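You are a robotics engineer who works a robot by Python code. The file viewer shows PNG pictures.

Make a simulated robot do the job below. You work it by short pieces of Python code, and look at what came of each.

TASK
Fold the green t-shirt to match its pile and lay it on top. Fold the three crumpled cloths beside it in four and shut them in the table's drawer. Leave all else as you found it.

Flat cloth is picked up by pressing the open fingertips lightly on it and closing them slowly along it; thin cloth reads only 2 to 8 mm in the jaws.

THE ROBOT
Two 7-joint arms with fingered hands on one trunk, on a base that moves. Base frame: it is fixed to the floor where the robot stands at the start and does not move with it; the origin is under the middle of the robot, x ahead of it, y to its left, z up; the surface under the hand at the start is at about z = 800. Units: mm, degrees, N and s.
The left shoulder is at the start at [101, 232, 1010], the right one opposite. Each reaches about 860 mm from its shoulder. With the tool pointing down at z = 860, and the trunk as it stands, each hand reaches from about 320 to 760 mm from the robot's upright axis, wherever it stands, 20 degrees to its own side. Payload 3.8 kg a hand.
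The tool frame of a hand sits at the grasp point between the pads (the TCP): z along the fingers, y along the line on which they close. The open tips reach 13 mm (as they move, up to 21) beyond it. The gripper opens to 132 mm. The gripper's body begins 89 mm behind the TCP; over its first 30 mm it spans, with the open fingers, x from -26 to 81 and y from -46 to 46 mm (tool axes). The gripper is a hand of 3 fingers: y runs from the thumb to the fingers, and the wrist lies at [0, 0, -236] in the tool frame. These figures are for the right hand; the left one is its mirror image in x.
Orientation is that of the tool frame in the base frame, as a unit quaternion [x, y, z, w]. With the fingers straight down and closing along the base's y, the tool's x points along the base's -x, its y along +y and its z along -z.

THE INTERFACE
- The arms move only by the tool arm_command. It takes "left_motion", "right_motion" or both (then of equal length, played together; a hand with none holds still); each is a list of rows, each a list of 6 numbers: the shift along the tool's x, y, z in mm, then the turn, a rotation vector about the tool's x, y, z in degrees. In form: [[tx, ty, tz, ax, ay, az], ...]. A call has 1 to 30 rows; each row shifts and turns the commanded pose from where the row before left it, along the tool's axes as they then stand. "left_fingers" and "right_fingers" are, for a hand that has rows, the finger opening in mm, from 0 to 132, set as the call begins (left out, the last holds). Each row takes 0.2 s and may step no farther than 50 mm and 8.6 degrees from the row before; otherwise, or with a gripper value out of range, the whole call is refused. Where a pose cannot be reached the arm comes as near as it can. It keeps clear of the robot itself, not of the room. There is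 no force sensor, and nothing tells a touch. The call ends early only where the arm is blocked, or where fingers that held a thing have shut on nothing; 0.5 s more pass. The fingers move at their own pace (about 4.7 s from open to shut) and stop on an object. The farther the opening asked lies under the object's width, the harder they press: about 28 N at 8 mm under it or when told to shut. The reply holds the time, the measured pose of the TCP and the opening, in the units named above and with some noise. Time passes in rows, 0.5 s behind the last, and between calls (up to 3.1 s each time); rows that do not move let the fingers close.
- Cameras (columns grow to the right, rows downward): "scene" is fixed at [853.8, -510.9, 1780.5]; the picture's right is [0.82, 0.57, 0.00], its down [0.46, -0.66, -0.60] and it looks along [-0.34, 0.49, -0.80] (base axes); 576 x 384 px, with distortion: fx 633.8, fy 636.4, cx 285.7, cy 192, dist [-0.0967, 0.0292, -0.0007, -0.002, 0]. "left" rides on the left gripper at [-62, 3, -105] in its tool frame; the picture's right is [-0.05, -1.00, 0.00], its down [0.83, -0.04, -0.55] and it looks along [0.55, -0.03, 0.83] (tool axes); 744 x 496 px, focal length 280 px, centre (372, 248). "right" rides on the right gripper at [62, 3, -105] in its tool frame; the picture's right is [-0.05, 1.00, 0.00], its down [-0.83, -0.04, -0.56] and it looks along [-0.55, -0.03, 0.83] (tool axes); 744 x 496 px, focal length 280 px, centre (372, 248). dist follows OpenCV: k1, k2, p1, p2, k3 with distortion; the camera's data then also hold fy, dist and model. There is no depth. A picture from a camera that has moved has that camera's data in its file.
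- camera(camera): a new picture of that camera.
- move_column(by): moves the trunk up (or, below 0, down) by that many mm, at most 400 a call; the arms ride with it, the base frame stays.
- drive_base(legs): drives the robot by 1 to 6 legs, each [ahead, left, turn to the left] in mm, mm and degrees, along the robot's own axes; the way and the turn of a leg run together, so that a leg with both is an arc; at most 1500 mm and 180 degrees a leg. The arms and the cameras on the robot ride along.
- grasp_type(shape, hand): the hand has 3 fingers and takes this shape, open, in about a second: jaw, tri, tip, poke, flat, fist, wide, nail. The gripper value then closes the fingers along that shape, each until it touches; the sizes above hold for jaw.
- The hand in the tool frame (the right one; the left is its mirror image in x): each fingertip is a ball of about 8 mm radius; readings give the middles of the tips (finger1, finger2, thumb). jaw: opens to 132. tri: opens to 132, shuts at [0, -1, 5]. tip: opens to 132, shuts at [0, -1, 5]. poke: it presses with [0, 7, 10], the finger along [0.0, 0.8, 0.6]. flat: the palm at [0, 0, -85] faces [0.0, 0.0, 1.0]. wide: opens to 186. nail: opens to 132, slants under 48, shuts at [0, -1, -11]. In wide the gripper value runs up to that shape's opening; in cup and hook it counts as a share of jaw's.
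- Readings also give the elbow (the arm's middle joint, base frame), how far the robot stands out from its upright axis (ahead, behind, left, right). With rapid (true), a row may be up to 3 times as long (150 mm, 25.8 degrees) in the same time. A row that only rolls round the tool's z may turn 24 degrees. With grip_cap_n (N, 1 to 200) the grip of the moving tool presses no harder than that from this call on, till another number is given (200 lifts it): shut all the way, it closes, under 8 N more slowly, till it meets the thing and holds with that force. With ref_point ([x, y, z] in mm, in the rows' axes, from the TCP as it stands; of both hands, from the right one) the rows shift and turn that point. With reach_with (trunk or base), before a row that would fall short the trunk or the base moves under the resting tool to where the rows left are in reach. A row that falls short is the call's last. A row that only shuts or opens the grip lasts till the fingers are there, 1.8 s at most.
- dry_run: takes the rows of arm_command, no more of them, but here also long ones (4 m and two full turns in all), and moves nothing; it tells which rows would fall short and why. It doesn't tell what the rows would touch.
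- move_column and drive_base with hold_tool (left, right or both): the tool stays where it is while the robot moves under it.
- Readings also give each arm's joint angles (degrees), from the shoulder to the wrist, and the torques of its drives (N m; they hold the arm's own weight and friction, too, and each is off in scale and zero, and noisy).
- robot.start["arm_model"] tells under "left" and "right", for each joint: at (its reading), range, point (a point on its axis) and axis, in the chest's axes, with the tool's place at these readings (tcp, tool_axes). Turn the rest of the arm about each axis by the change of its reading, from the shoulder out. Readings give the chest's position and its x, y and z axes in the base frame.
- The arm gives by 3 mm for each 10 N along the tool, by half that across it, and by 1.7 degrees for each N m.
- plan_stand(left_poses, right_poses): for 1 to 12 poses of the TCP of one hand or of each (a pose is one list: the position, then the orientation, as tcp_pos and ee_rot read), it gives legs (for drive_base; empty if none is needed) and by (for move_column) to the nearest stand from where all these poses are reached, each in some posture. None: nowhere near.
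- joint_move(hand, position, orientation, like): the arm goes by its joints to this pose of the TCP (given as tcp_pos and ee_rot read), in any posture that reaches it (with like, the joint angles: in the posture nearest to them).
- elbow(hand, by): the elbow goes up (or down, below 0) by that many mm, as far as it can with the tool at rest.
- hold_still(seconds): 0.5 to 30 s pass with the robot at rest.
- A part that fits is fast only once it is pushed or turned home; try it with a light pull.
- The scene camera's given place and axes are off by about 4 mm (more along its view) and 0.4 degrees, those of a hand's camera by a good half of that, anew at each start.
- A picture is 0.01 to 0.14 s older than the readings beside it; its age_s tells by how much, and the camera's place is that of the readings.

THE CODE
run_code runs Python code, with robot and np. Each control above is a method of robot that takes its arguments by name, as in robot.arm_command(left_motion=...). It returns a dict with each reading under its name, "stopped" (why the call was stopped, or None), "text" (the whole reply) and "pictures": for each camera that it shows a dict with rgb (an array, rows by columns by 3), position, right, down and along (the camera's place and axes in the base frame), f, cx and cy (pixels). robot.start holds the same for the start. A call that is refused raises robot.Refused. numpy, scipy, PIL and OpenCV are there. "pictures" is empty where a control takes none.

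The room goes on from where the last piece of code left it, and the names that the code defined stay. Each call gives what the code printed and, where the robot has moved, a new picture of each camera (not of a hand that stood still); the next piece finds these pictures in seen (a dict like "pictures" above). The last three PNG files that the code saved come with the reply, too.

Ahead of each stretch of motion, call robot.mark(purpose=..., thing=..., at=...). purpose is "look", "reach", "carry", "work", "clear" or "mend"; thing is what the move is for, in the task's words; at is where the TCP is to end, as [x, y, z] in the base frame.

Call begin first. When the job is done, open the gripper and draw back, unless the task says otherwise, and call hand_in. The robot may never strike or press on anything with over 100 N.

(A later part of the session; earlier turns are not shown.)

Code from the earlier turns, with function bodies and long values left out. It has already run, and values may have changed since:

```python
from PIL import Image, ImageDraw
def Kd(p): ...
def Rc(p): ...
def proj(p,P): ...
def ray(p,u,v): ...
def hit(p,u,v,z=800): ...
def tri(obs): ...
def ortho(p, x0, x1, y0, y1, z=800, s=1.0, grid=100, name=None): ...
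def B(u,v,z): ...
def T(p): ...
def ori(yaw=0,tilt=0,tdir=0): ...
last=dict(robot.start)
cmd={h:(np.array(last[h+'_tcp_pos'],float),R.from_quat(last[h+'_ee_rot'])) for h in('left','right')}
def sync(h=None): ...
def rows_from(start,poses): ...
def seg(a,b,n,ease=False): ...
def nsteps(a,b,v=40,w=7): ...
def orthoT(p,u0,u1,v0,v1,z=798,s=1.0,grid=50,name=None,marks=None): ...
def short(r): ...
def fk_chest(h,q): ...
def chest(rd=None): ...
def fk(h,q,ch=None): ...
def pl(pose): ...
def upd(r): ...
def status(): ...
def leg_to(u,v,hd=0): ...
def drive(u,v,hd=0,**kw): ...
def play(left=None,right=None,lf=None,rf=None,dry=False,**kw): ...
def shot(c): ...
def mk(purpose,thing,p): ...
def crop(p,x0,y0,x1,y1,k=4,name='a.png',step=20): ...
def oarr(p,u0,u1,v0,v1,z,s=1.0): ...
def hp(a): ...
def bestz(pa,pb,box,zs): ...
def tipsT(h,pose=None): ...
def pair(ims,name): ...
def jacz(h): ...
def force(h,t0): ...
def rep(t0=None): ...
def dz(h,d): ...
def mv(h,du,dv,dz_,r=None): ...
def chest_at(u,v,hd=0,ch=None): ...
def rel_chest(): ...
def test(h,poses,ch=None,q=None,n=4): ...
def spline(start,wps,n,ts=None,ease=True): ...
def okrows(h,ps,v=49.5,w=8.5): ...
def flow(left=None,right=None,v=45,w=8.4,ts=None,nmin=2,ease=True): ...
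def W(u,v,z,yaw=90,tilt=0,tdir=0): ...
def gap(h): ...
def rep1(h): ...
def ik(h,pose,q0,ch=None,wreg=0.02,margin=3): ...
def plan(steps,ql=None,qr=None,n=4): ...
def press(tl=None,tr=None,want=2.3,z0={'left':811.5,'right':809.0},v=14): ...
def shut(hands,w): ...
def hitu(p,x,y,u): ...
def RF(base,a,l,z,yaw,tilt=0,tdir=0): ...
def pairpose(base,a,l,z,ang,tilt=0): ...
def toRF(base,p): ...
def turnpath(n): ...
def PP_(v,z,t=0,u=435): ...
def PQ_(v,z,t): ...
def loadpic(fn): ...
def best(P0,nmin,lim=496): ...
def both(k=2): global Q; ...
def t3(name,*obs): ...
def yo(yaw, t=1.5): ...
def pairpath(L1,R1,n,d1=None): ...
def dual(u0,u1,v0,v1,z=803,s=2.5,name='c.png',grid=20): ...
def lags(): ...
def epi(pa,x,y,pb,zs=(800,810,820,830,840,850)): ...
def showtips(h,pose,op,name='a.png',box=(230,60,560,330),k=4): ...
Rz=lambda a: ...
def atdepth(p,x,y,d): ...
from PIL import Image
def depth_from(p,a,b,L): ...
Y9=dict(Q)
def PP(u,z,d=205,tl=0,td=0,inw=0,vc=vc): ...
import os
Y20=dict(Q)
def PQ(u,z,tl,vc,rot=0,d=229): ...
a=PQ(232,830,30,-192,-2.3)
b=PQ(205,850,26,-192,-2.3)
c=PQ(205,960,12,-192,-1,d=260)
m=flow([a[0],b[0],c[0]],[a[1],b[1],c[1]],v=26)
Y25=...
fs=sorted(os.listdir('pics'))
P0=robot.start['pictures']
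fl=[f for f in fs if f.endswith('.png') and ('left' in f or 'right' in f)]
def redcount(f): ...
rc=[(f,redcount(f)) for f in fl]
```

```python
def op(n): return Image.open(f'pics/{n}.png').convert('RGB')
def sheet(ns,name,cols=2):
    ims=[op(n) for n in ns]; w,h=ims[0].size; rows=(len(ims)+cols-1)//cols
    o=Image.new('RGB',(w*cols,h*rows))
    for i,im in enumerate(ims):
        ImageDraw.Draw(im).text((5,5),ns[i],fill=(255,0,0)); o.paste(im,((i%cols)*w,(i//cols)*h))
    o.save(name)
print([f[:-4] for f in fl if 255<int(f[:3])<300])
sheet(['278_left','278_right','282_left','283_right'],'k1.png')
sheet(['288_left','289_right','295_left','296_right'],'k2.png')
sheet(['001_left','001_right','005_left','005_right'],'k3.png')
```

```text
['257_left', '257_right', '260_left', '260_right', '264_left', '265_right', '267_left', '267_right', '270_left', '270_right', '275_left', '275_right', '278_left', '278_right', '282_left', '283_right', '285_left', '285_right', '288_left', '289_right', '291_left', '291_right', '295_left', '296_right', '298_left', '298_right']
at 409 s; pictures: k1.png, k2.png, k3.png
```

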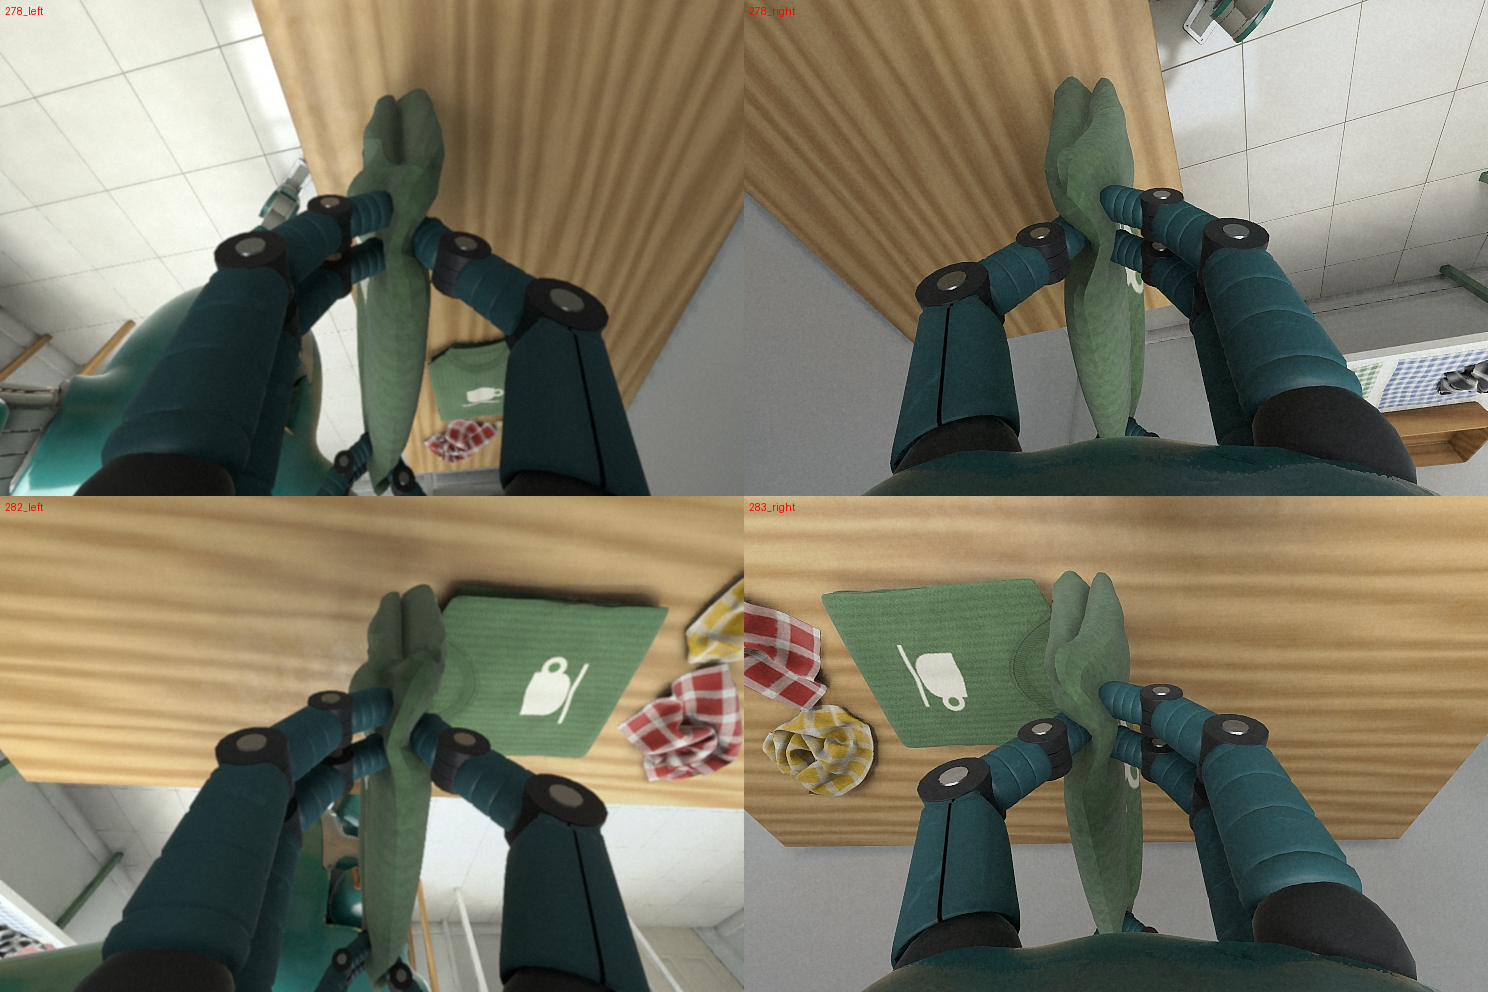

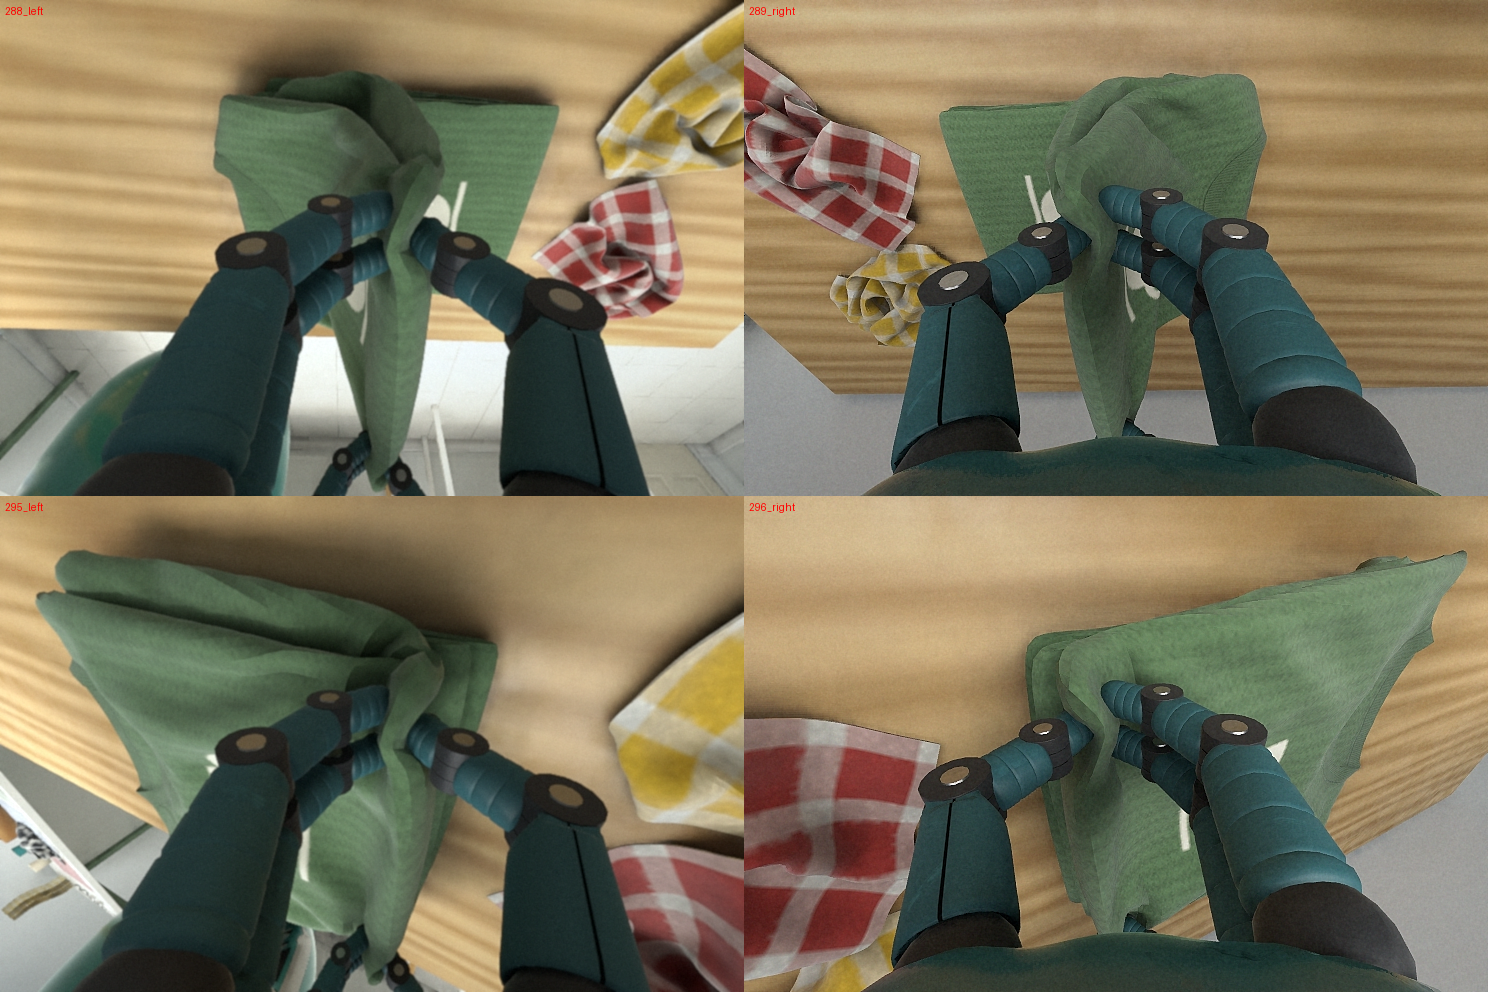

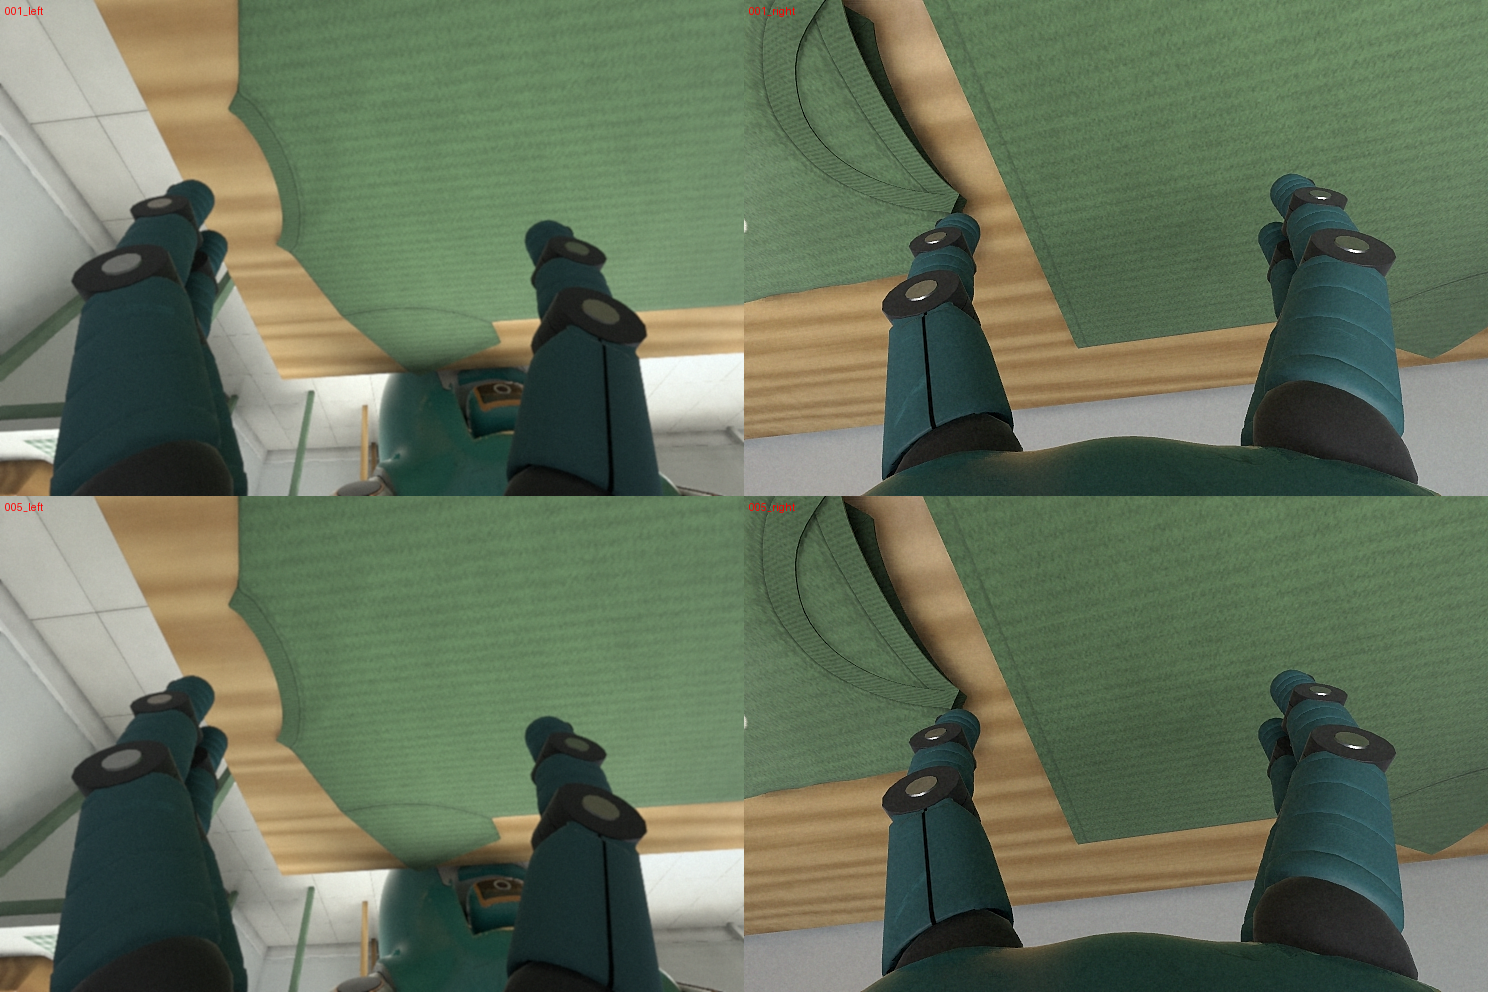

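```python
print([(j['range']) for j in robot.start['arm_model']['left']['joints']] if 'joints' in robot.start['arm_model']['left'] else robot.start['arm_model']['left'].keys())
print([k for k in last.keys()])
print({k:last[k] for k in last if 'stands' in k or 'out' in k})
CHrel=rel_chest()
for b in [(-480,-1090,0),(-540,-1100,0)]:
  for tl in (55,70):
    print(b,tl)
    plan([(b,W(b[0]+440,-900,900,90,30,0),None),(b,W(60,-880,745,90,tl,0),None),(b,W(120,-880,710,90,tl,0),None),(b,W(-30,-880,710,90,tl,0),None),(b,W(-180,-880,710,90,tl,0),None)])
```

```text
dict_keys(['at', 'range', 'point', 'axis', 'slides', 'tcp', 'tool_axes'])
['stopped', 'text', 'time', 'left_tcp_pos', 'left_ee_rot', 'left_width', 'left_shape', 'left_fingertips', 'left_joint angles', 'left_joint torques', 'left_elbow', 'right_tcp_pos', 'right_ee_rot', 'right_width', 'right_shape', 'right_fingertips', 'right_joint angles', 'right_joint torques', 'right_elbow', 'trunk travel left (down, up)', 'robot x, y, heading', 'stands out', 'chest position', 'chest axes', 'pictures', 'arm_model', "left joints allow a turn about the tool's z of", "right joints allow a turn about the tool's z of", 'right hand out of reach, approached as far as the arm can']
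{'stands out': [490.0, 280.0, 490.0, 470.0], "left joints allow a turn about the tool's z of": [250.0, -90.0], "right joints allow a turn about the tool's z of": [100.0, -260.0], 'right hand out of reach, approached as far as the arm can': 'row 1'}
(-480, -1090, 0) 55
(-480, -1090, 0) | l [ -40 -900  900] q[ 143   68 -135  141 -129   52  114] e0/0 
(-480, -1090, 0) | l [  60 -880  745] q[ 117   36 -144  114 -161   68  151] e32/32 
(-480, -1090, 0) | l [ 120 -880  710] q[ 112   33 -144   97 -161   57  149] e30/30 
(-480, -1090, 0) | l [ -30 -880  710] q[ 108   28 -144  122 -161   87  160] e39/39 
(-480, -1090, 0) | l [-180 -880  710] q[  95   20 -144  136 -161  112  169] e41/41 
(-480, -1090, 0) 70
(-480, -1090, 0) | l [ -40 -900  900] q[ 143   68 -135  141 -129   52  114] e0/0 
(-480, -1090, 0) | l [  60 -880  745] q[ 110   26 -144  109 -161   89  160] e47/47 
(-480, -1090, 0) | l [ 120 -880  710] q[ 106   25 -144   93 -161   76  156] e48/48 
(-480, -1090, 0) | l [ -30 -880  710] q[ 100   21 -144  115 -161  105  166] e50/50 
(-480, -1090, 0) | l [-180 -880  710] q[  95   19 -144  133 -161  112  169] e72/72 
(-540, -1100, 0) 55
(-540, -1100, 0) | l [-100 -900  900] q[ 147   66 -142  141 -131   48  116] e0/0 
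(-540, -1100, 0) | l [  60 -880  745] q[  56   58  -56  104 -161   55   71] e30/30 
(-540, -1100, 0) | l [ 120 -880  710] q[  68   52  -70   85 -161   44   77] e27/27 
(-540, -1100, 0) | l [ -30 -880  710] q[  14  -20   22  113 -161   49  -39] e22/27 
(-540, -1100, 0) | l [-180 -880  710] q[ -19  -20    4  131 -161   41  -35] e7/7 
(-540, -1100, 0) 70
(-540, -1100, 0) | l [-100 -900  900] q[ 147   66 -142  141 -131   48  116] e0/0 
(-540, -1100, 0) | l [  60 -880  745] q[  27  -20   26  101 -161   33  -43] e4/35 
(-540, -1100, 0) | l [ 120 -880  710] q[  38  -16   32   82 -161   25  -44] e0/0 
(-540, -1100, 0) | l [ -30 -880  710] q[   8  -20   16  109 -155   27  -44] e0/0 
(-540, -1100, 0) | l [-180 -880  710] q[ -23  -12   -2  123 -143   16  -47] e0/0
at 409 s; pictures: none, as the robot has not moved
```

```python
print(robot.start['arm_model']['left']['range']); print(robot.start['arm_model']['right']['range'])
for b in [(-480,-1090,0),(-540,-1100,0)]:
  for tl in (50,70):
    print(b,tl)
    plan([(b,W(b[0]+480,-900,900,20,20,0),None),(b,W(b[0]+500,-880,830,-40,35,0),None),(b,W(60,-880,745,-90,tl,0),None),(b,W(120,-880,710,-90,tl,0),None),(b,W(-30,-880,710,-90,tl,0),None),(b,W(-180,-880,710,-90,tl,0),None)])
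```

```text
[[-66.0, 170.0], [-23.0, 147.0], [-147.0, 147.0], [2.0, 144.0], [-164.0, 164.0], [-115.0, 115.0], [-172.0, 172.0]]
[[-66.0, 170.0], [-23.0, 147.0], [-147.0, 147.0], [2.0, 144.0], [-164.0, 164.0], [-115.0, 115.0], [-172.0, 172.0]]
(-480, -1090, 0) 50
(-480, -1090, 0) | l [   0 -900  900] q[ 120   74 -104  126 -105   62   12] e0/0 
(-480, -1090, 0) | l [  20 -880  830] q[ 115   70 -119  129 -144   57  -22] e0/0 
(-480, -1090, 0) | l [  60 -880  745] q[  76   64  -85  116 -161   63  -85] e26/26 
(-480, -1090, 0) | l [ 120 -880  710] q[  87   56 -101   99 -161   52  -76] e22/22 
(-480, -1090, 0) | l [ -30 -880  710] q[ 110   32 -144  123 -161   80  -23] e34/34 
(-480, -1090, 0) | l [-180 -880  710] q[  95   20 -144  138 -161  112  -11] e36/36 
(-480, -1090, 0) 70
(-480, -1090, 0) | l [   0 -900  900] q[ 120   74 -104  126 -105   62   12] e0/0 
(-480, -1090, 0) | l [  20 -880  830] q[ 115   70 -119  129 -144   57  -22] e0/0 
(-480, -1090, 0) | l [  60 -880  745] q[ 110   26 -144  109 -161   89  -20] e47/47 
(-480, -1090, 0) | l [ 120 -880  710] q[ 106   25 -144   93 -161   76  -24] e48/48 
(-480, -1090, 0) | l [ -30 -880  710] q[ 100   21 -144  115 -161  105  -14] e50/50 
(-480, -1090, 0) | l [-180 -880  710] q[  95   19 -144  133 -161  112   -9] e71/71 
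(-540, -1100, 0) 50
(-540, -1100, 0) | l [ -60 -900  900] q[ 120   75 -105  126 -105   62   11] e0/0 
(-540, -1100, 0) | l [ -40 -880  830] q[ 114   72 -118  130 -145   56  -23] e0/0 
(-540, -1100, 0) | l [  60 -880  745] q[  70   61  -74  104 -161   56  -95] e16/16 
(-540, -1100, 0) | l [ 120 -880  710] q[  76   53  -84   85 -161   45  -92] e12/12 
(-540, -1100, 0) | l [ -30 -880  710] q[  22   40  -19  114 -161   58 -145] e36/36 
(-540, -1100, 0) | l [-180 -880  710] q[ -11   21   -5  133 -161   50 -169] e41/41 
(-540, -1100, 0) 70
(-540, -1100, 0) | l [ -60 -900  900] q[ 120   75 -105  126 -105   62   11] e0/0 
(-540, -1100, 0) | l [ -40 -880  830] q[ 114   72 -118  130 -145   56  -23] e0/0 
(-540, -1100, 0) | l [  60 -880  745] q[ 111   29 -144   99 -161   77  -25] e49/49 
(-540, -1100, 0) | l [ 120 -880  710] q[ 105   26 -144   80 -161   63  -28] e47/47 
(-540, -1100, 0) | l [ -30 -880  710] q[ 103   24 -144  108 -161   94  -18] e53/53 
(-540, -1100, 0) | l [-180 -880  710] q[  96   21 -144  126 -161  112  -11] e58/58
at 409 s; pictures: none, as the robot has not moved
```

```python
def dryrel(h,b,wps,dzt=0):
    x,y,hd=last['robot x, y, heading']; b0=T([x,y,0])
    sh=B(b0[0]-b[0],b0[1]-b[1],-dzt)
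    ps=[(p[0]+sh,p[1]) for p in wps]
    rows=[];cur=cmd[h]
    full=[]
    for p in ps: full+=seg(cur,p,3); cur=p
    r=robot.dry_run(**{h+'_motion':rows_from(cmd[h],full)})
    return short(r)
for b,dzt in [((-520,-1090),0),((-520,-1090),-130),((-560,-1150),-130)]:
  for yw in (90,-90):
    for tl in (48,70):
        w=[W(b[0]+500,-880,880+dzt/2,(90+yw)/2,25,0),W(60,-880,745,yw,tl,0),W(120,-880,710,yw,tl,0),W(-30,-880,710,yw,tl,0),W(-170,-880,710,yw,tl,0)]
        print(b,dzt,yw,tl,dryrel('left',b,w,dzt)[:300])
```

```text
(-520, -1090) 0 90 48 left hand would fall short: row 6, 7, 8, 9, 10, 11, 12, 13, 14, 15 (row 6: joint 5 at its end (1 is at the shoulder); short by 15.0 mm and 2.0 degrees; another posture of the arm reaches the last pose; with reach_with the robot looks for a place from which the rows are in reach)
(-520, -1090) 0 90 70 left hand would fall short: row 5, 6, 7, 8, 9, 10, 11, 12, 13, 14, 15 (row 5: joint 5 at its end (1 is at the shoulder); short by 25.0 mm and 7.0 degrees; another posture of the arm reaches the last pose; with reach_with the robot looks for a place from which the rows are in reach)
(-520, -1090) 0 -90 48 left hand would fall short: row 6, 7, 8, 9, 10, 11, 12, 13, 14, 15 (row 6: joint 5 at its end (1 is at the shoulder); short by 18.0 mm and 11.0 degrees; another posture of the arm reaches the last pose; with reach_with the robot looks for a place from which the rows are in reach)
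(-520, -1090) 0 -90 70 left hand would fall short: row 6, 7, 8, 9, 10, 11, 12, 13, 14, 15 (row 6: joint 3, 5 at its end (1 is at the shoulder); short by 51.0 mm and 33.0 degrees; another posture of the arm reaches the last pose; with reach_with the robot looks for a place from which the rows are in reach)
(-520, -1090) -130 90 48 left hand would fall short: row 13, 14, 15 (row 13: joint 5 at its end (1 is at the shoulder); short by 41.0 mm and 0.0 degrees; the last pose is in reach with the trunk moved by 50.0 mm; with reach_with the robot looks for a place from which the rows are in reach)
(-520, -1090) -130 90 70 left hand would fall short: row 6, 7, 8, 9, 10, 11, 12, 13, 14, 15 (row 6: joint 5 at its end (1 is at the shoulder); short by 33.0 mm and 15.0 degrees; the last pose is in reach with the trunk moved by 50.0 mm; with reach_with the robot looks for a place from which the rows are in reach)
(-520, -1090) -130 -90 48 left hand would fall short: row 13, 14, 15 (row 13: joint 5 at its end (1 is at the shoulder); short by 41.0 mm and 0.0 degrees; the last pose is in reach with the trunk moved by -350.0 mm; with reach_with the robot looks for a place from which the rows are in reach)
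(-520, -1090) -130 -90 70 left hand would fall short: row 6, 7, 8, 9, 10, 11, 12, 13, 14, 15 (row 6: joint 3, 5 at its end (1 is at the shoulder); short by 24.0 mm and 22.0 degrees; the last pose is in reach with the trunk moved by 50.0 mm; with reach_with the robot looks for a place from which the rows are in reach)
(-560, -1150) -130 90 48 left hand would fall short: row 14, 15 (row 14: joint 4, 5 at its end (1 is at the shoulder); short by 10.0 mm and 0.0 degrees; the last pose is in reach with the trunk moved by 50.0 mm; with reach_with the robot looks for a place from which the rows are in reach)
(-560, -1150) -130 90 70 left hand would fall short: row 6, 7, 8, 9, 10, 11, 12, 13, 14, 15 (row 6: joint 5 at its end (1 is at the shoulder); short by 42.0 mm and 14.0 degrees; the last pose is in reach with the trunk moved by 50.0 mm; with reach_with the robot looks for a place from which the rows are in reach)
(-560, -1150) -130 -90 48 left hand would fall short: row 14, 15 (row 14: joint 4, 5 at its end (1 is at the shoulder); short by 10.0 mm and 0.0 degrees; the last pose is in reach with the trunk moved by 50.0 mm; with reach_with the robot looks for a place from which the rows are in reach)
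(-560, -1150) -130 -90 70 left hand would fall short: row 6, 7, 8, 9, 10, 11, 12, 13, 14, 15 (row 6: joint 5 at its end (1 is at the shoulder); short by 42.0 mm and 30.0 degrees; the last pose is in reach with the trunk moved by 50.0 mm; with reach_with the robot looks for a place from which the rows are in reach)
at 409 s; pictures: scene
```

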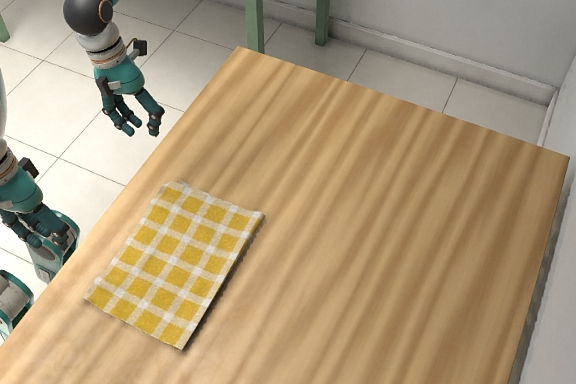

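```python
for b,dzt in [((-600,-1000),-130),((-620,-1050),-130),((-600,-1080),-180),((-560,-1000),-180),((-640,-1080),-130)]:
    for tl in (48,55):
        w=[W(b[0]+520,-880,880+dzt/2,90,25,0),W(60,-880,745,90,tl,0),W(120,-880,710,90,tl,0),W(-30,-880,710,90,tl,0),W(-190,-880,710,90,tl,0)]
        print(b,dzt,tl,dryrel('left',b,w,dzt)[:200])
```

```text
(-600, -1000) -130 48 every row is in reach
(-600, -1000) -130 55 every row is in reach
(-620, -1050) -130 48 left hand would fall short: row 15 (row 15: joint 4, 5 at its end (1 is at the shoulder); short by 21.0 mm and 0.0 degrees; another posture of the arm reaches the last pose; with reach_with the robot 
(-620, -1050) -130 55 left hand would fall short: row 12, 13, 14, 15 (row 12: joint 5 at its end (1 is at the shoulder); short by 22.0 mm and 0.0 degrees; another posture of the arm reaches the last pose; with reach_with t
(-600, -1080) -180 48 left hand would fall short: row 14, 15 (row 14: joint 4, 5 at its end (1 is at the shoulder); short by 6.0 mm and 0.0 degrees; the last pose is in reach with the trunk moved by 50.0 mm; with reach_wit
(-600, -1080) -180 55 left hand would fall short: row 13, 14, 15 (row 13: joint 5 at its end (1 is at the shoulder); short by 11.0 mm and 0.0 degrees; the last pose is in reach with the trunk moved by 50.0 mm; with reach_w
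(-560, -1000) -180 48 left hand would fall short: row 14, 15 (row 14: joint 4 at its end (1 is at the shoulder); short by 23.0 mm and 0.0 degrees; the last pose is in reach with the trunk moved by 50.0 mm; with reach_with 
(-560, -1000) -180 55 left hand would fall short: row 14, 15 (row 14: joint 4 at its end (1 is at the shoulder); short by 23.0 mm and 0.0 degrees; the last pose is in reach with the trunk moved by 50.0 mm; with reach_with 
(-640, -1080) -130 48 left hand would fall short: row 15 (row 15: joint 5 at its end (1 is at the shoulder); short by 33.0 mm and 0.0 degrees; another posture of the arm reaches the last pose; with reach_with the robot loo
(-640, -1080) -130 55 left hand would fall short: row 12, 13, 14, 15 (row 12: joint 5 at its end (1 is at the shoulder); short by 24.0 mm and 0.0 degrees; another posture of the arm reaches the last pose; with reach_with t
at 409 s; pictures: scene
```

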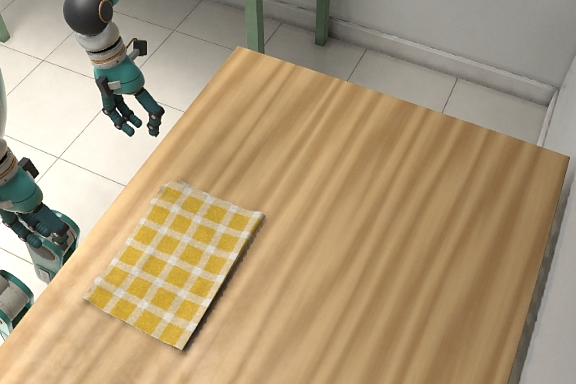

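```python
p=Y9['left']; print('leg',np.round(T(hit(p,255,14,0))))
ims=[]
for p in (Y9['left'],loadpic('282_left') if True else None,Y20['left']):
    ims.append(orthoT(p,-2200,400,-2600,400,z=0,s=0.22,grid=200))
pair(ims,'k1.png')
```

```text
leg [-1638. -2498.    -0.]
Traceback (most recent call last):
  File "code195", line 3, in <module>
    for p in (Y9['left'],loadpic('282_left') if True else None,Y20['left']):
                         ~~~~~~~^^^^^^^^^^^^
  File "code87", line 3, in loadpic
    j=json.load(open(fn[:-4]+'.json')); j['rgb']=np.array(Image.open(fn).convert('RGB')); return j
                ~~~~^^^^^^^^^^^^^^^^^
FileNotFoundError: [Errno 2] No such file or directory: '282_.json'
at 409 s; pictures: none, as the robot has not moved
```

```python
ims=[]
for p in (Y9['left'],loadpic('pics/282_left.png'),loadpic('pics/278_left.png')):
    ims.append(orthoT(p,-2200,400,-2600,400,z=0,s=0.22,grid=200))
pair(ims,'k1.png')
```

```text
at 409 s; pictures: k1.png
```

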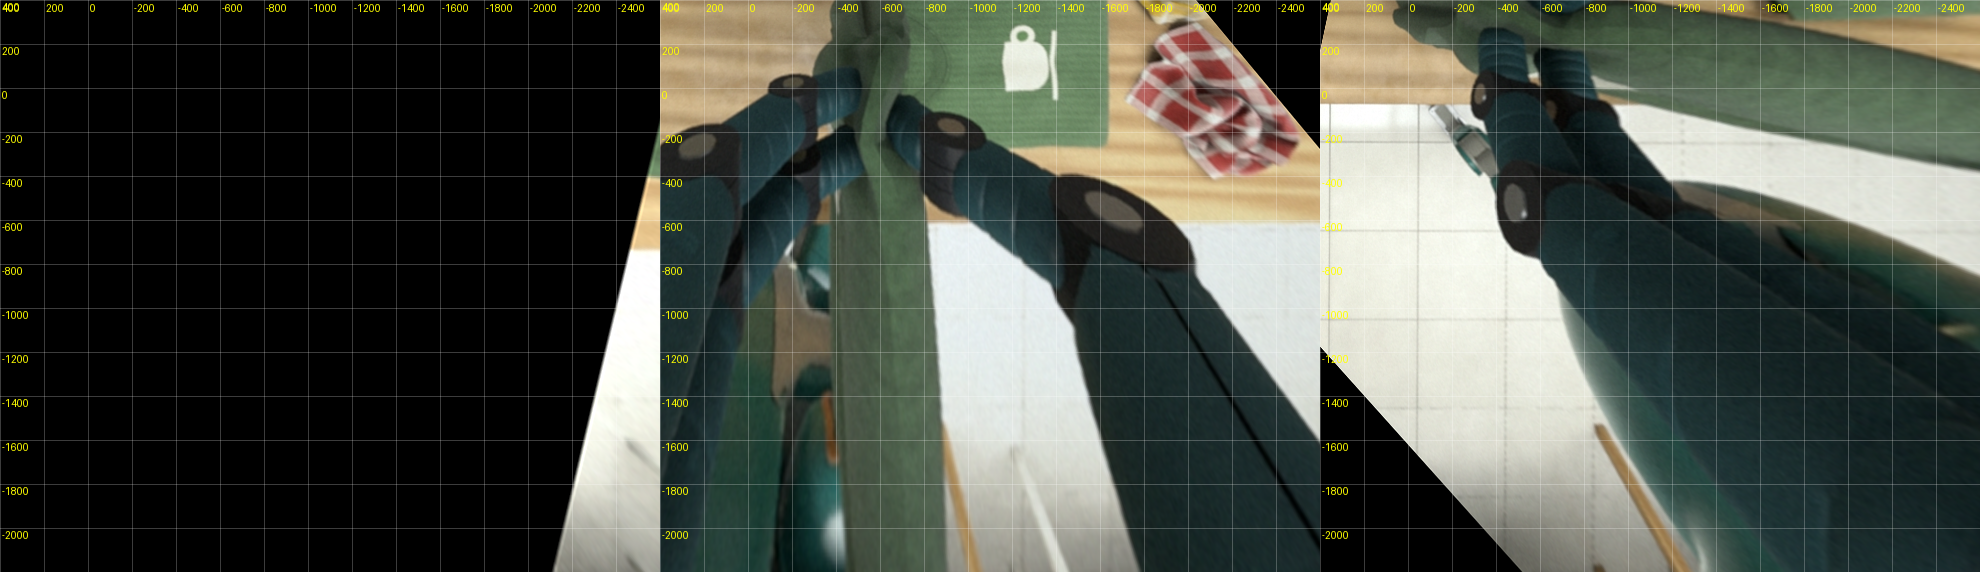

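```python
mk('reach',"table's drawer",B(50,-880,765))
drive(-600,-1000,0)
upd(robot.move_column(by=-130)); sync()
status(); print(last['stands out'])
both(); D0=dict(Q)
```

```text
t 418.9 base uv [ -596.1 -1008.4] hd -0.6 chest [ -541. -1009.   997.] travel [-295.0, 187.0]
left tcpT [-159.6 -874.3  830.5] cmd [-159.6 -874.3  830.5] w 28.7 q [107.  67. -54. 132. -93.  99.  87.]
right tcpT [ -167.3 -1134.9   830.7] cmd [ -167.3 -1134.9   830.7] w 28.7 q [114.  66. -62. 132. -91.  96.  93.]
[490.0, 290.0, 500.0, 490.0]
at 419 s; pictures: scene, right, left
```

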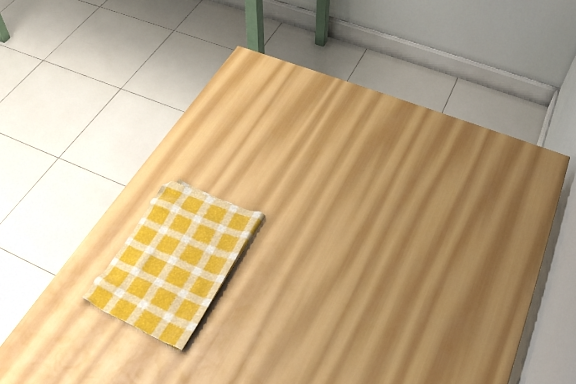

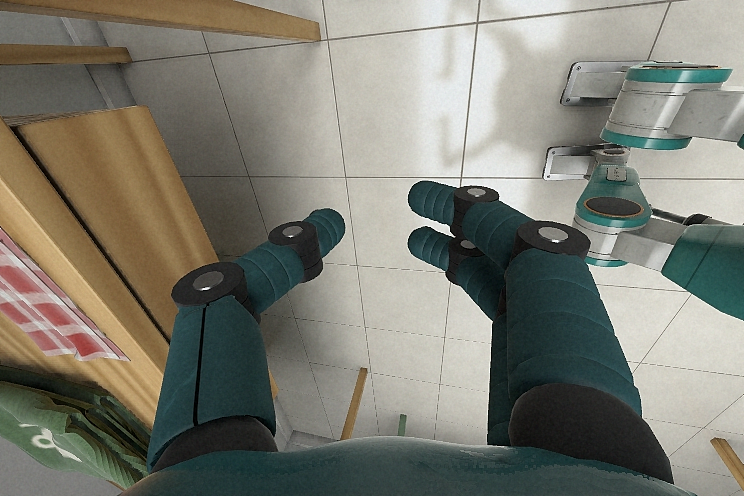

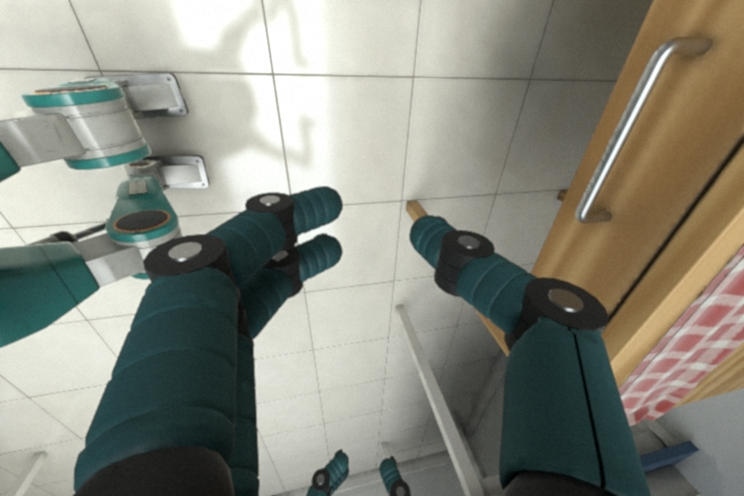

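```python
CHrel=rel_chest()
m=flow([W(-60,-878,815,90,36,0),W(35,-880,775,90,50,0)],[W(-130,-1130,890,50,12,0),W(-90,-1120,930,5,10,0)],v=38)
print(len(m['left']))
if play(**m,dry=True):
    play(**m,lf=40)
    status()
    both(); D1=dict(Q)
    pair([crop(D0['left'],540,10,744,250,k=4,name=None,step=10),crop(Q['left'],330,0,560,330,k=3,name=None,step=10)],'k1.png')
```

```text
13
dry: every row is in reach
t 421.9 base uv [ -596.1 -1008.4] hd -0.6 chest [ -541. -1009.   998.] travel [-295.0, 187.0]
left tcpT [  34.9 -880.9  773.5] cmd [  35. -880.  775.] w 40.1 q [  97.   61.  -68.  118. -150.   81.   85.]
right tcpT [  -89.7 -1119.8   928.9] cmd [  -90. -1120.   930.] w 28.7 q [130.  62. -66. 107. -81.  99. 160.]
at 422 s; pictures: scene, right, left, k1.png
```

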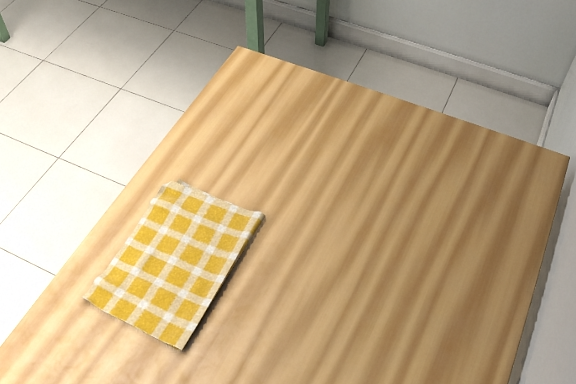

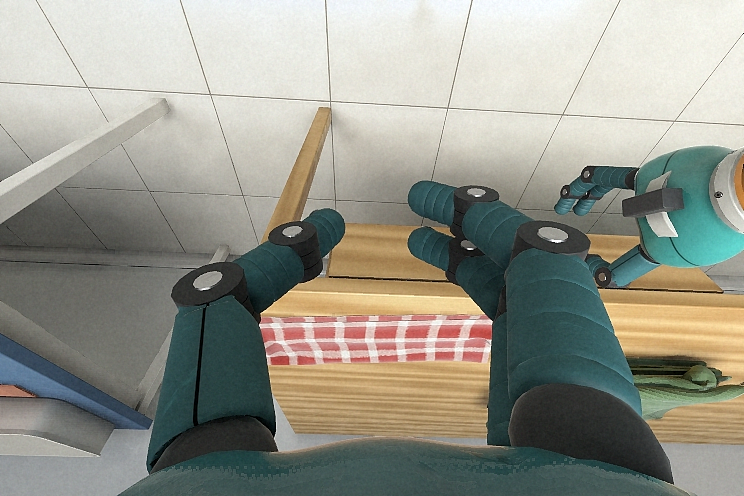

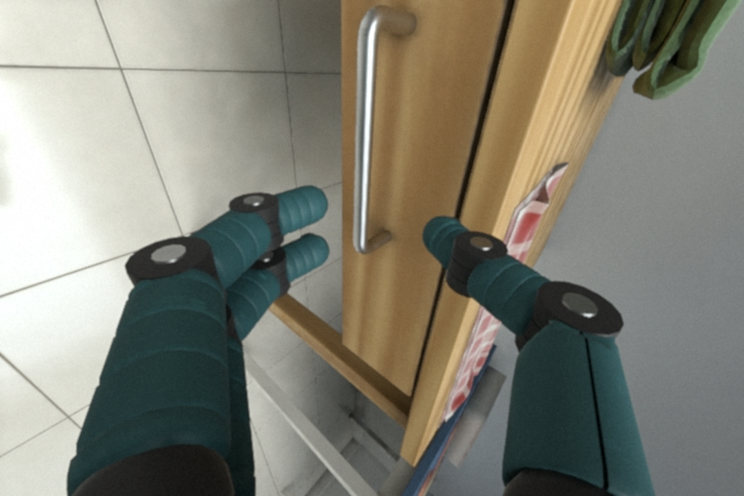

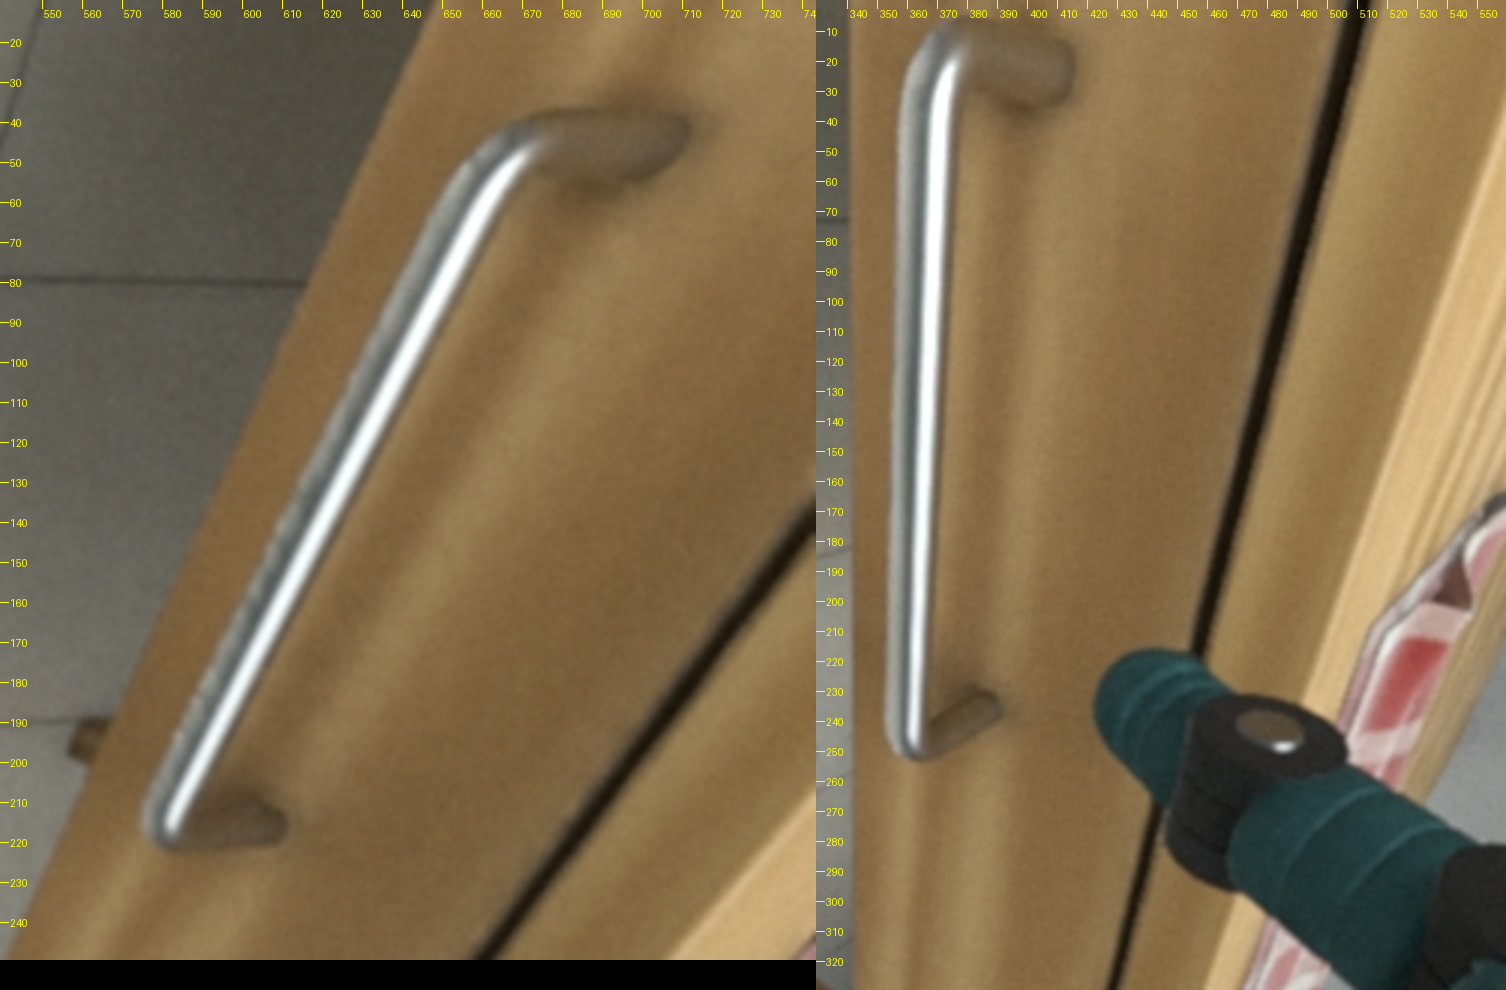

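```python
A=D0['left'];C=D1['left']; print(T(A['position']),T(C['position']))
t3('left foot',(A,701,45),(C,407,24))
t3('right foot',(A,605,215),(C,386,236))
t3('left bend',(A,662,50),(C,368,22))
t3('right bend',(A,581,216),(C,360,247))
def line_uz(p,pts):
    o=T(p['position']); d=[T(ray(p,*q)) for q in pts]; n=np.cross(d[0],d[1]); n/=np.linalg.norm(n); return o,n
def isect(l1,l2,v):
    M=np.array([[l1[1][0],l1[1][2]],[l2[1][0],l2[1][2]]]); r=[np.dot(l[1],l[0])-l[1][1]*v for l in(l1,l2)]
    return np.round(np.linalg.solve(M,r),1)
l1=line_uz(A,[(646,80),(586,200)]); l2=line_uz(C,[(365.5,60),(360,230)]); print(l1[1],l2[1],[isect(l1,l2,v) for v in(-830,-880,-930)])
Rr=D1['right']
pair([crop(Rr,300,190,744,320,k=3,name=None,step=10)],'k1.png')
pair([crop(Y25['left'],280,400,380,496,k=8,name=None,step=10),crop(D0['right'],0,90,260,330,k=3,name=None,step=10)],'k2.png')
```

```text
[-182.89587241 -811.49727656  932.3       ] [ -47.01527361 -819.42399528  839.3       ]
left foot [ 151.6 -795.8  702.2] [[-2.5, 0.4], [2.1, -0.3]]
right foot [ 134.1 -950.8  712.1] [[-1.2, -0.4], [1.2, 0.2]]
left bend [  86.8 -801.7  723.1] [[-1.7, 1.1], [1.4, -1.5]]
right bend [ 102.3 -949.5  710. ] [[-1.9, -1.0], [2.4, 0.8]]
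[-0.61282152  0.00995336 -0.79015867] [-0.66145287  0.00563233 -0.74996559] [array([ 70.8, 735.3]), array([ 73.2, 732.8]), array([ 75.6, 730.3])]
at 422 s; pictures: k1.png, k2.png
```

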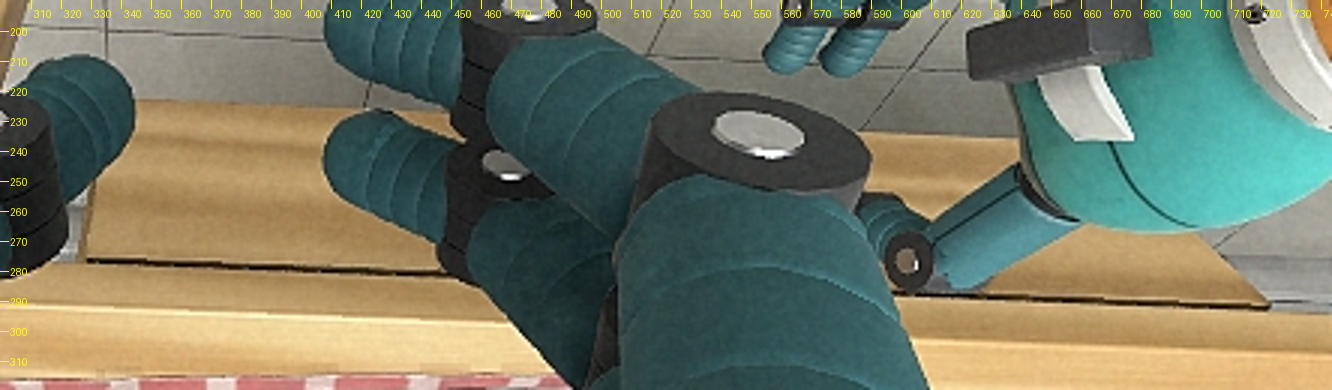

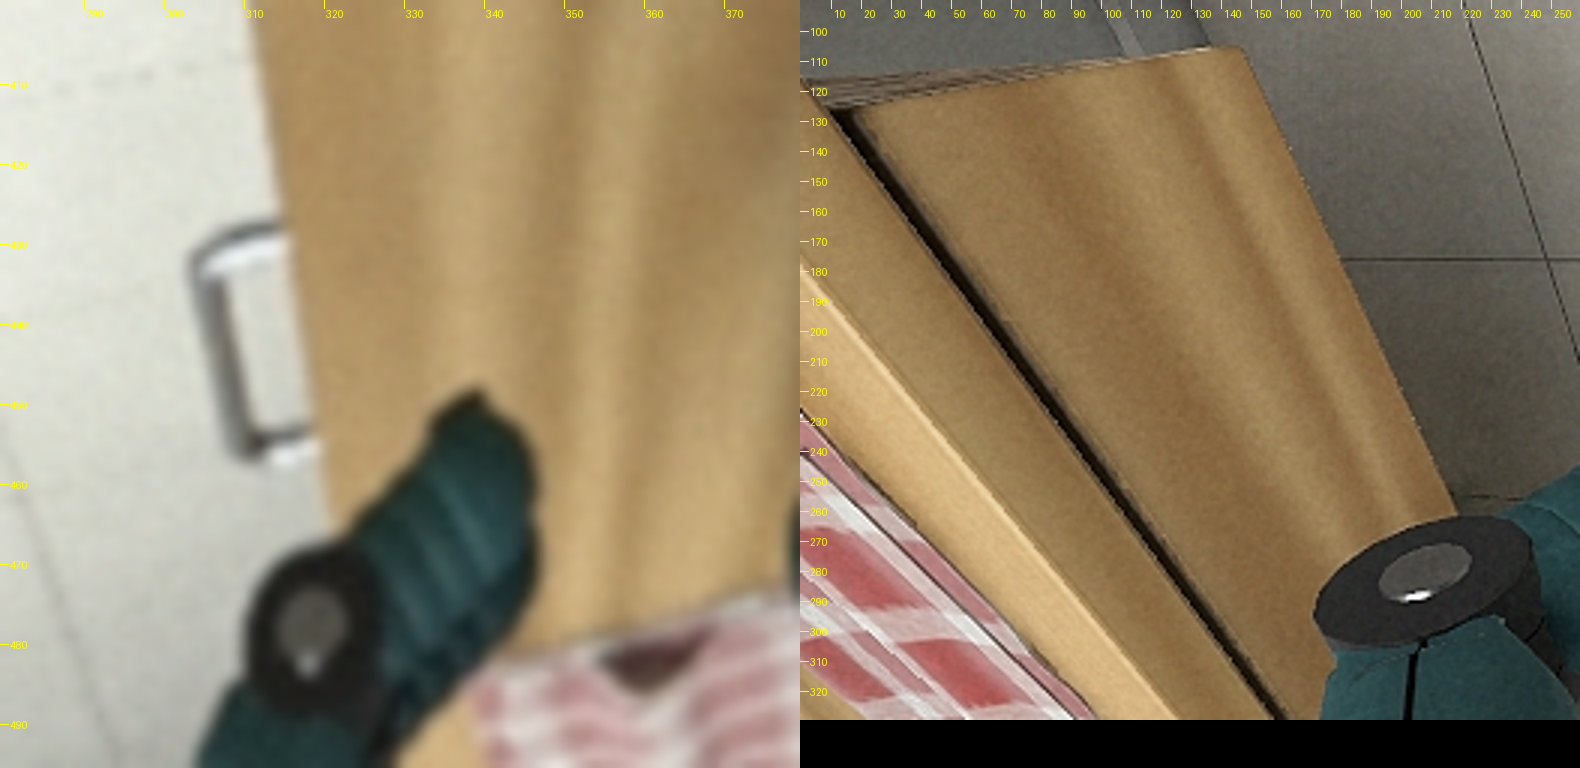

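```python
P=Y25['left']
print('edge then',[np.round(T(hit(P,x,y,799)),1).tolist() for x,y in((311,402),(315,428),(319.5,456))])
for z in (695,705,715): print(z,'bar then',[np.round(T(hit(P,x,y,z)),1).tolist() for x,y in((305.5,436),(309.5,453))], 'bar now',[np.round(T(hit(C,x,y,z)),1).tolist() for x,y in((365.5,60),(360,230))])
print('edge now R',[np.round(T(hit(Rr,x,y,799)),1).tolist() for x,y in((330,292),(460,297),(620,303),(740,307))])
print('edge now L',[np.round(T(hit(C,x,y,799)),1).tolist() for x,y in((557,30),(520,140),(493,222))])
print('edge now R0',[np.round(T(hit(D0['right'],x,y,799)),1).tolist() for x,y in((3,180),(125,326))])
t3('drawer top right corner',(Rr,329,276),(D0['right'],18,129))
t3('drawer top right corner',(Rr,329,276),(C,408,397))
t3('drawer bot right corner',(C,343,345),(D0['right'],147,106))
for u in (150,155,160,165): print(u,np.round(hitu(C,407,24,u),1),np.round(hitu(C,386,236,u),1),np.round(hitu(C,342,100,u),1),np.round(hitu(C,483,100,u),1))
```

```text
edge then [[150.8, -488.5, 799.0], [150.3, -582.6, 799.0], [150.0, -710.3, 799.0]]
695 bar then [[109.0, -846.5, 695.0], [110.0, -955.7, 695.0]] bar now [[116.6, -817.6, 695.0], [115.5, -943.7, 695.0]]
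705 bar then [[111.1, -823.4, 705.0], [112.1, -929.7, 705.0]] bar now [[105.3, -817.8, 705.0], [104.3, -935.1, 705.0]]
715 bar then [[113.2, -800.3, 715.0], [114.1, -903.6, 715.0]] bar now [[93.9, -817.9, 715.0], [93.0, -926.4, 715.0]]
edge now R [[124.8, -1166.7, 799.0], [127.8, -996.2, 799.0], [131.3, -778.5, 799.0], [132.8, -610.5, 799.0]]
edge now L [[129.5, -802.8, 799.0], [126.7, -850.2, 799.0], [125.1, -899.7, 799.0]]
edge now R0 [[106.4, -1149.7, 799.0], [108.8, -995.7, 799.0]]
drawer top right corner [  154.  -1175.7   747. ] [[0.3, -0.2], [-0.8, -0.4]]
drawer top right corner [  140.7 -1173.4   760.3] [[0.2, 0.9], [-1.1, 0.1]]
drawer bot right corner [  140.3 -1176.8   637.7] [[-3.5, -0.1], [-5.4, 0.4]]
150 [ 150.  -796.2  701.7] [ 150.  -962.8  699.4] [ 150.  -847.6  639.1] [ 150.  -835.3  765. ]
155 [ 155.  -795.6  698.2] [ 155.  -966.4  695.8] [ 155.  -848.3  634. ] [ 155.  -835.7  763.1]
160 [ 160.  -795.   694.7] [ 160.  -970.1  692.3] [ 160.  -849.   628.9] [ 160.  -836.1  761.2]
165 [ 165.  -794.4  691.2] [ 165.  -973.7  688.7] [ 165.  -849.7  623.8] [ 165.  -836.5  759.3]
at 422 s; pictures: none, as the robot has not moved
```

```python
m=flow([W(76,-878,730,90,50,0)],None,v=25)
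play(**m)
both(); D2=dict(Q)
crop(Q['left'],300,0,560,400,k=3,name='k1.png',step=10)
status()
```

```text
t 422.8 base uv [ -596.  -1008.4] hd -0.6 chest [ -541. -1009.   996.] travel [-295.0, 187.0]
left tcpT [  76.1 -878.8  728.4] cmd [  76. -878.  730.] w 40.1 q [  95.   57.  -70.  107. -154.   72.   83.]
right tcpT [  -89.5 -1119.5   928.9] cmd [  -90. -1120.   930.] w 28.7 q [130.  62. -66. 107. -81.  99. 160.]
at 423 s; pictures: scene, left, k1.png
```

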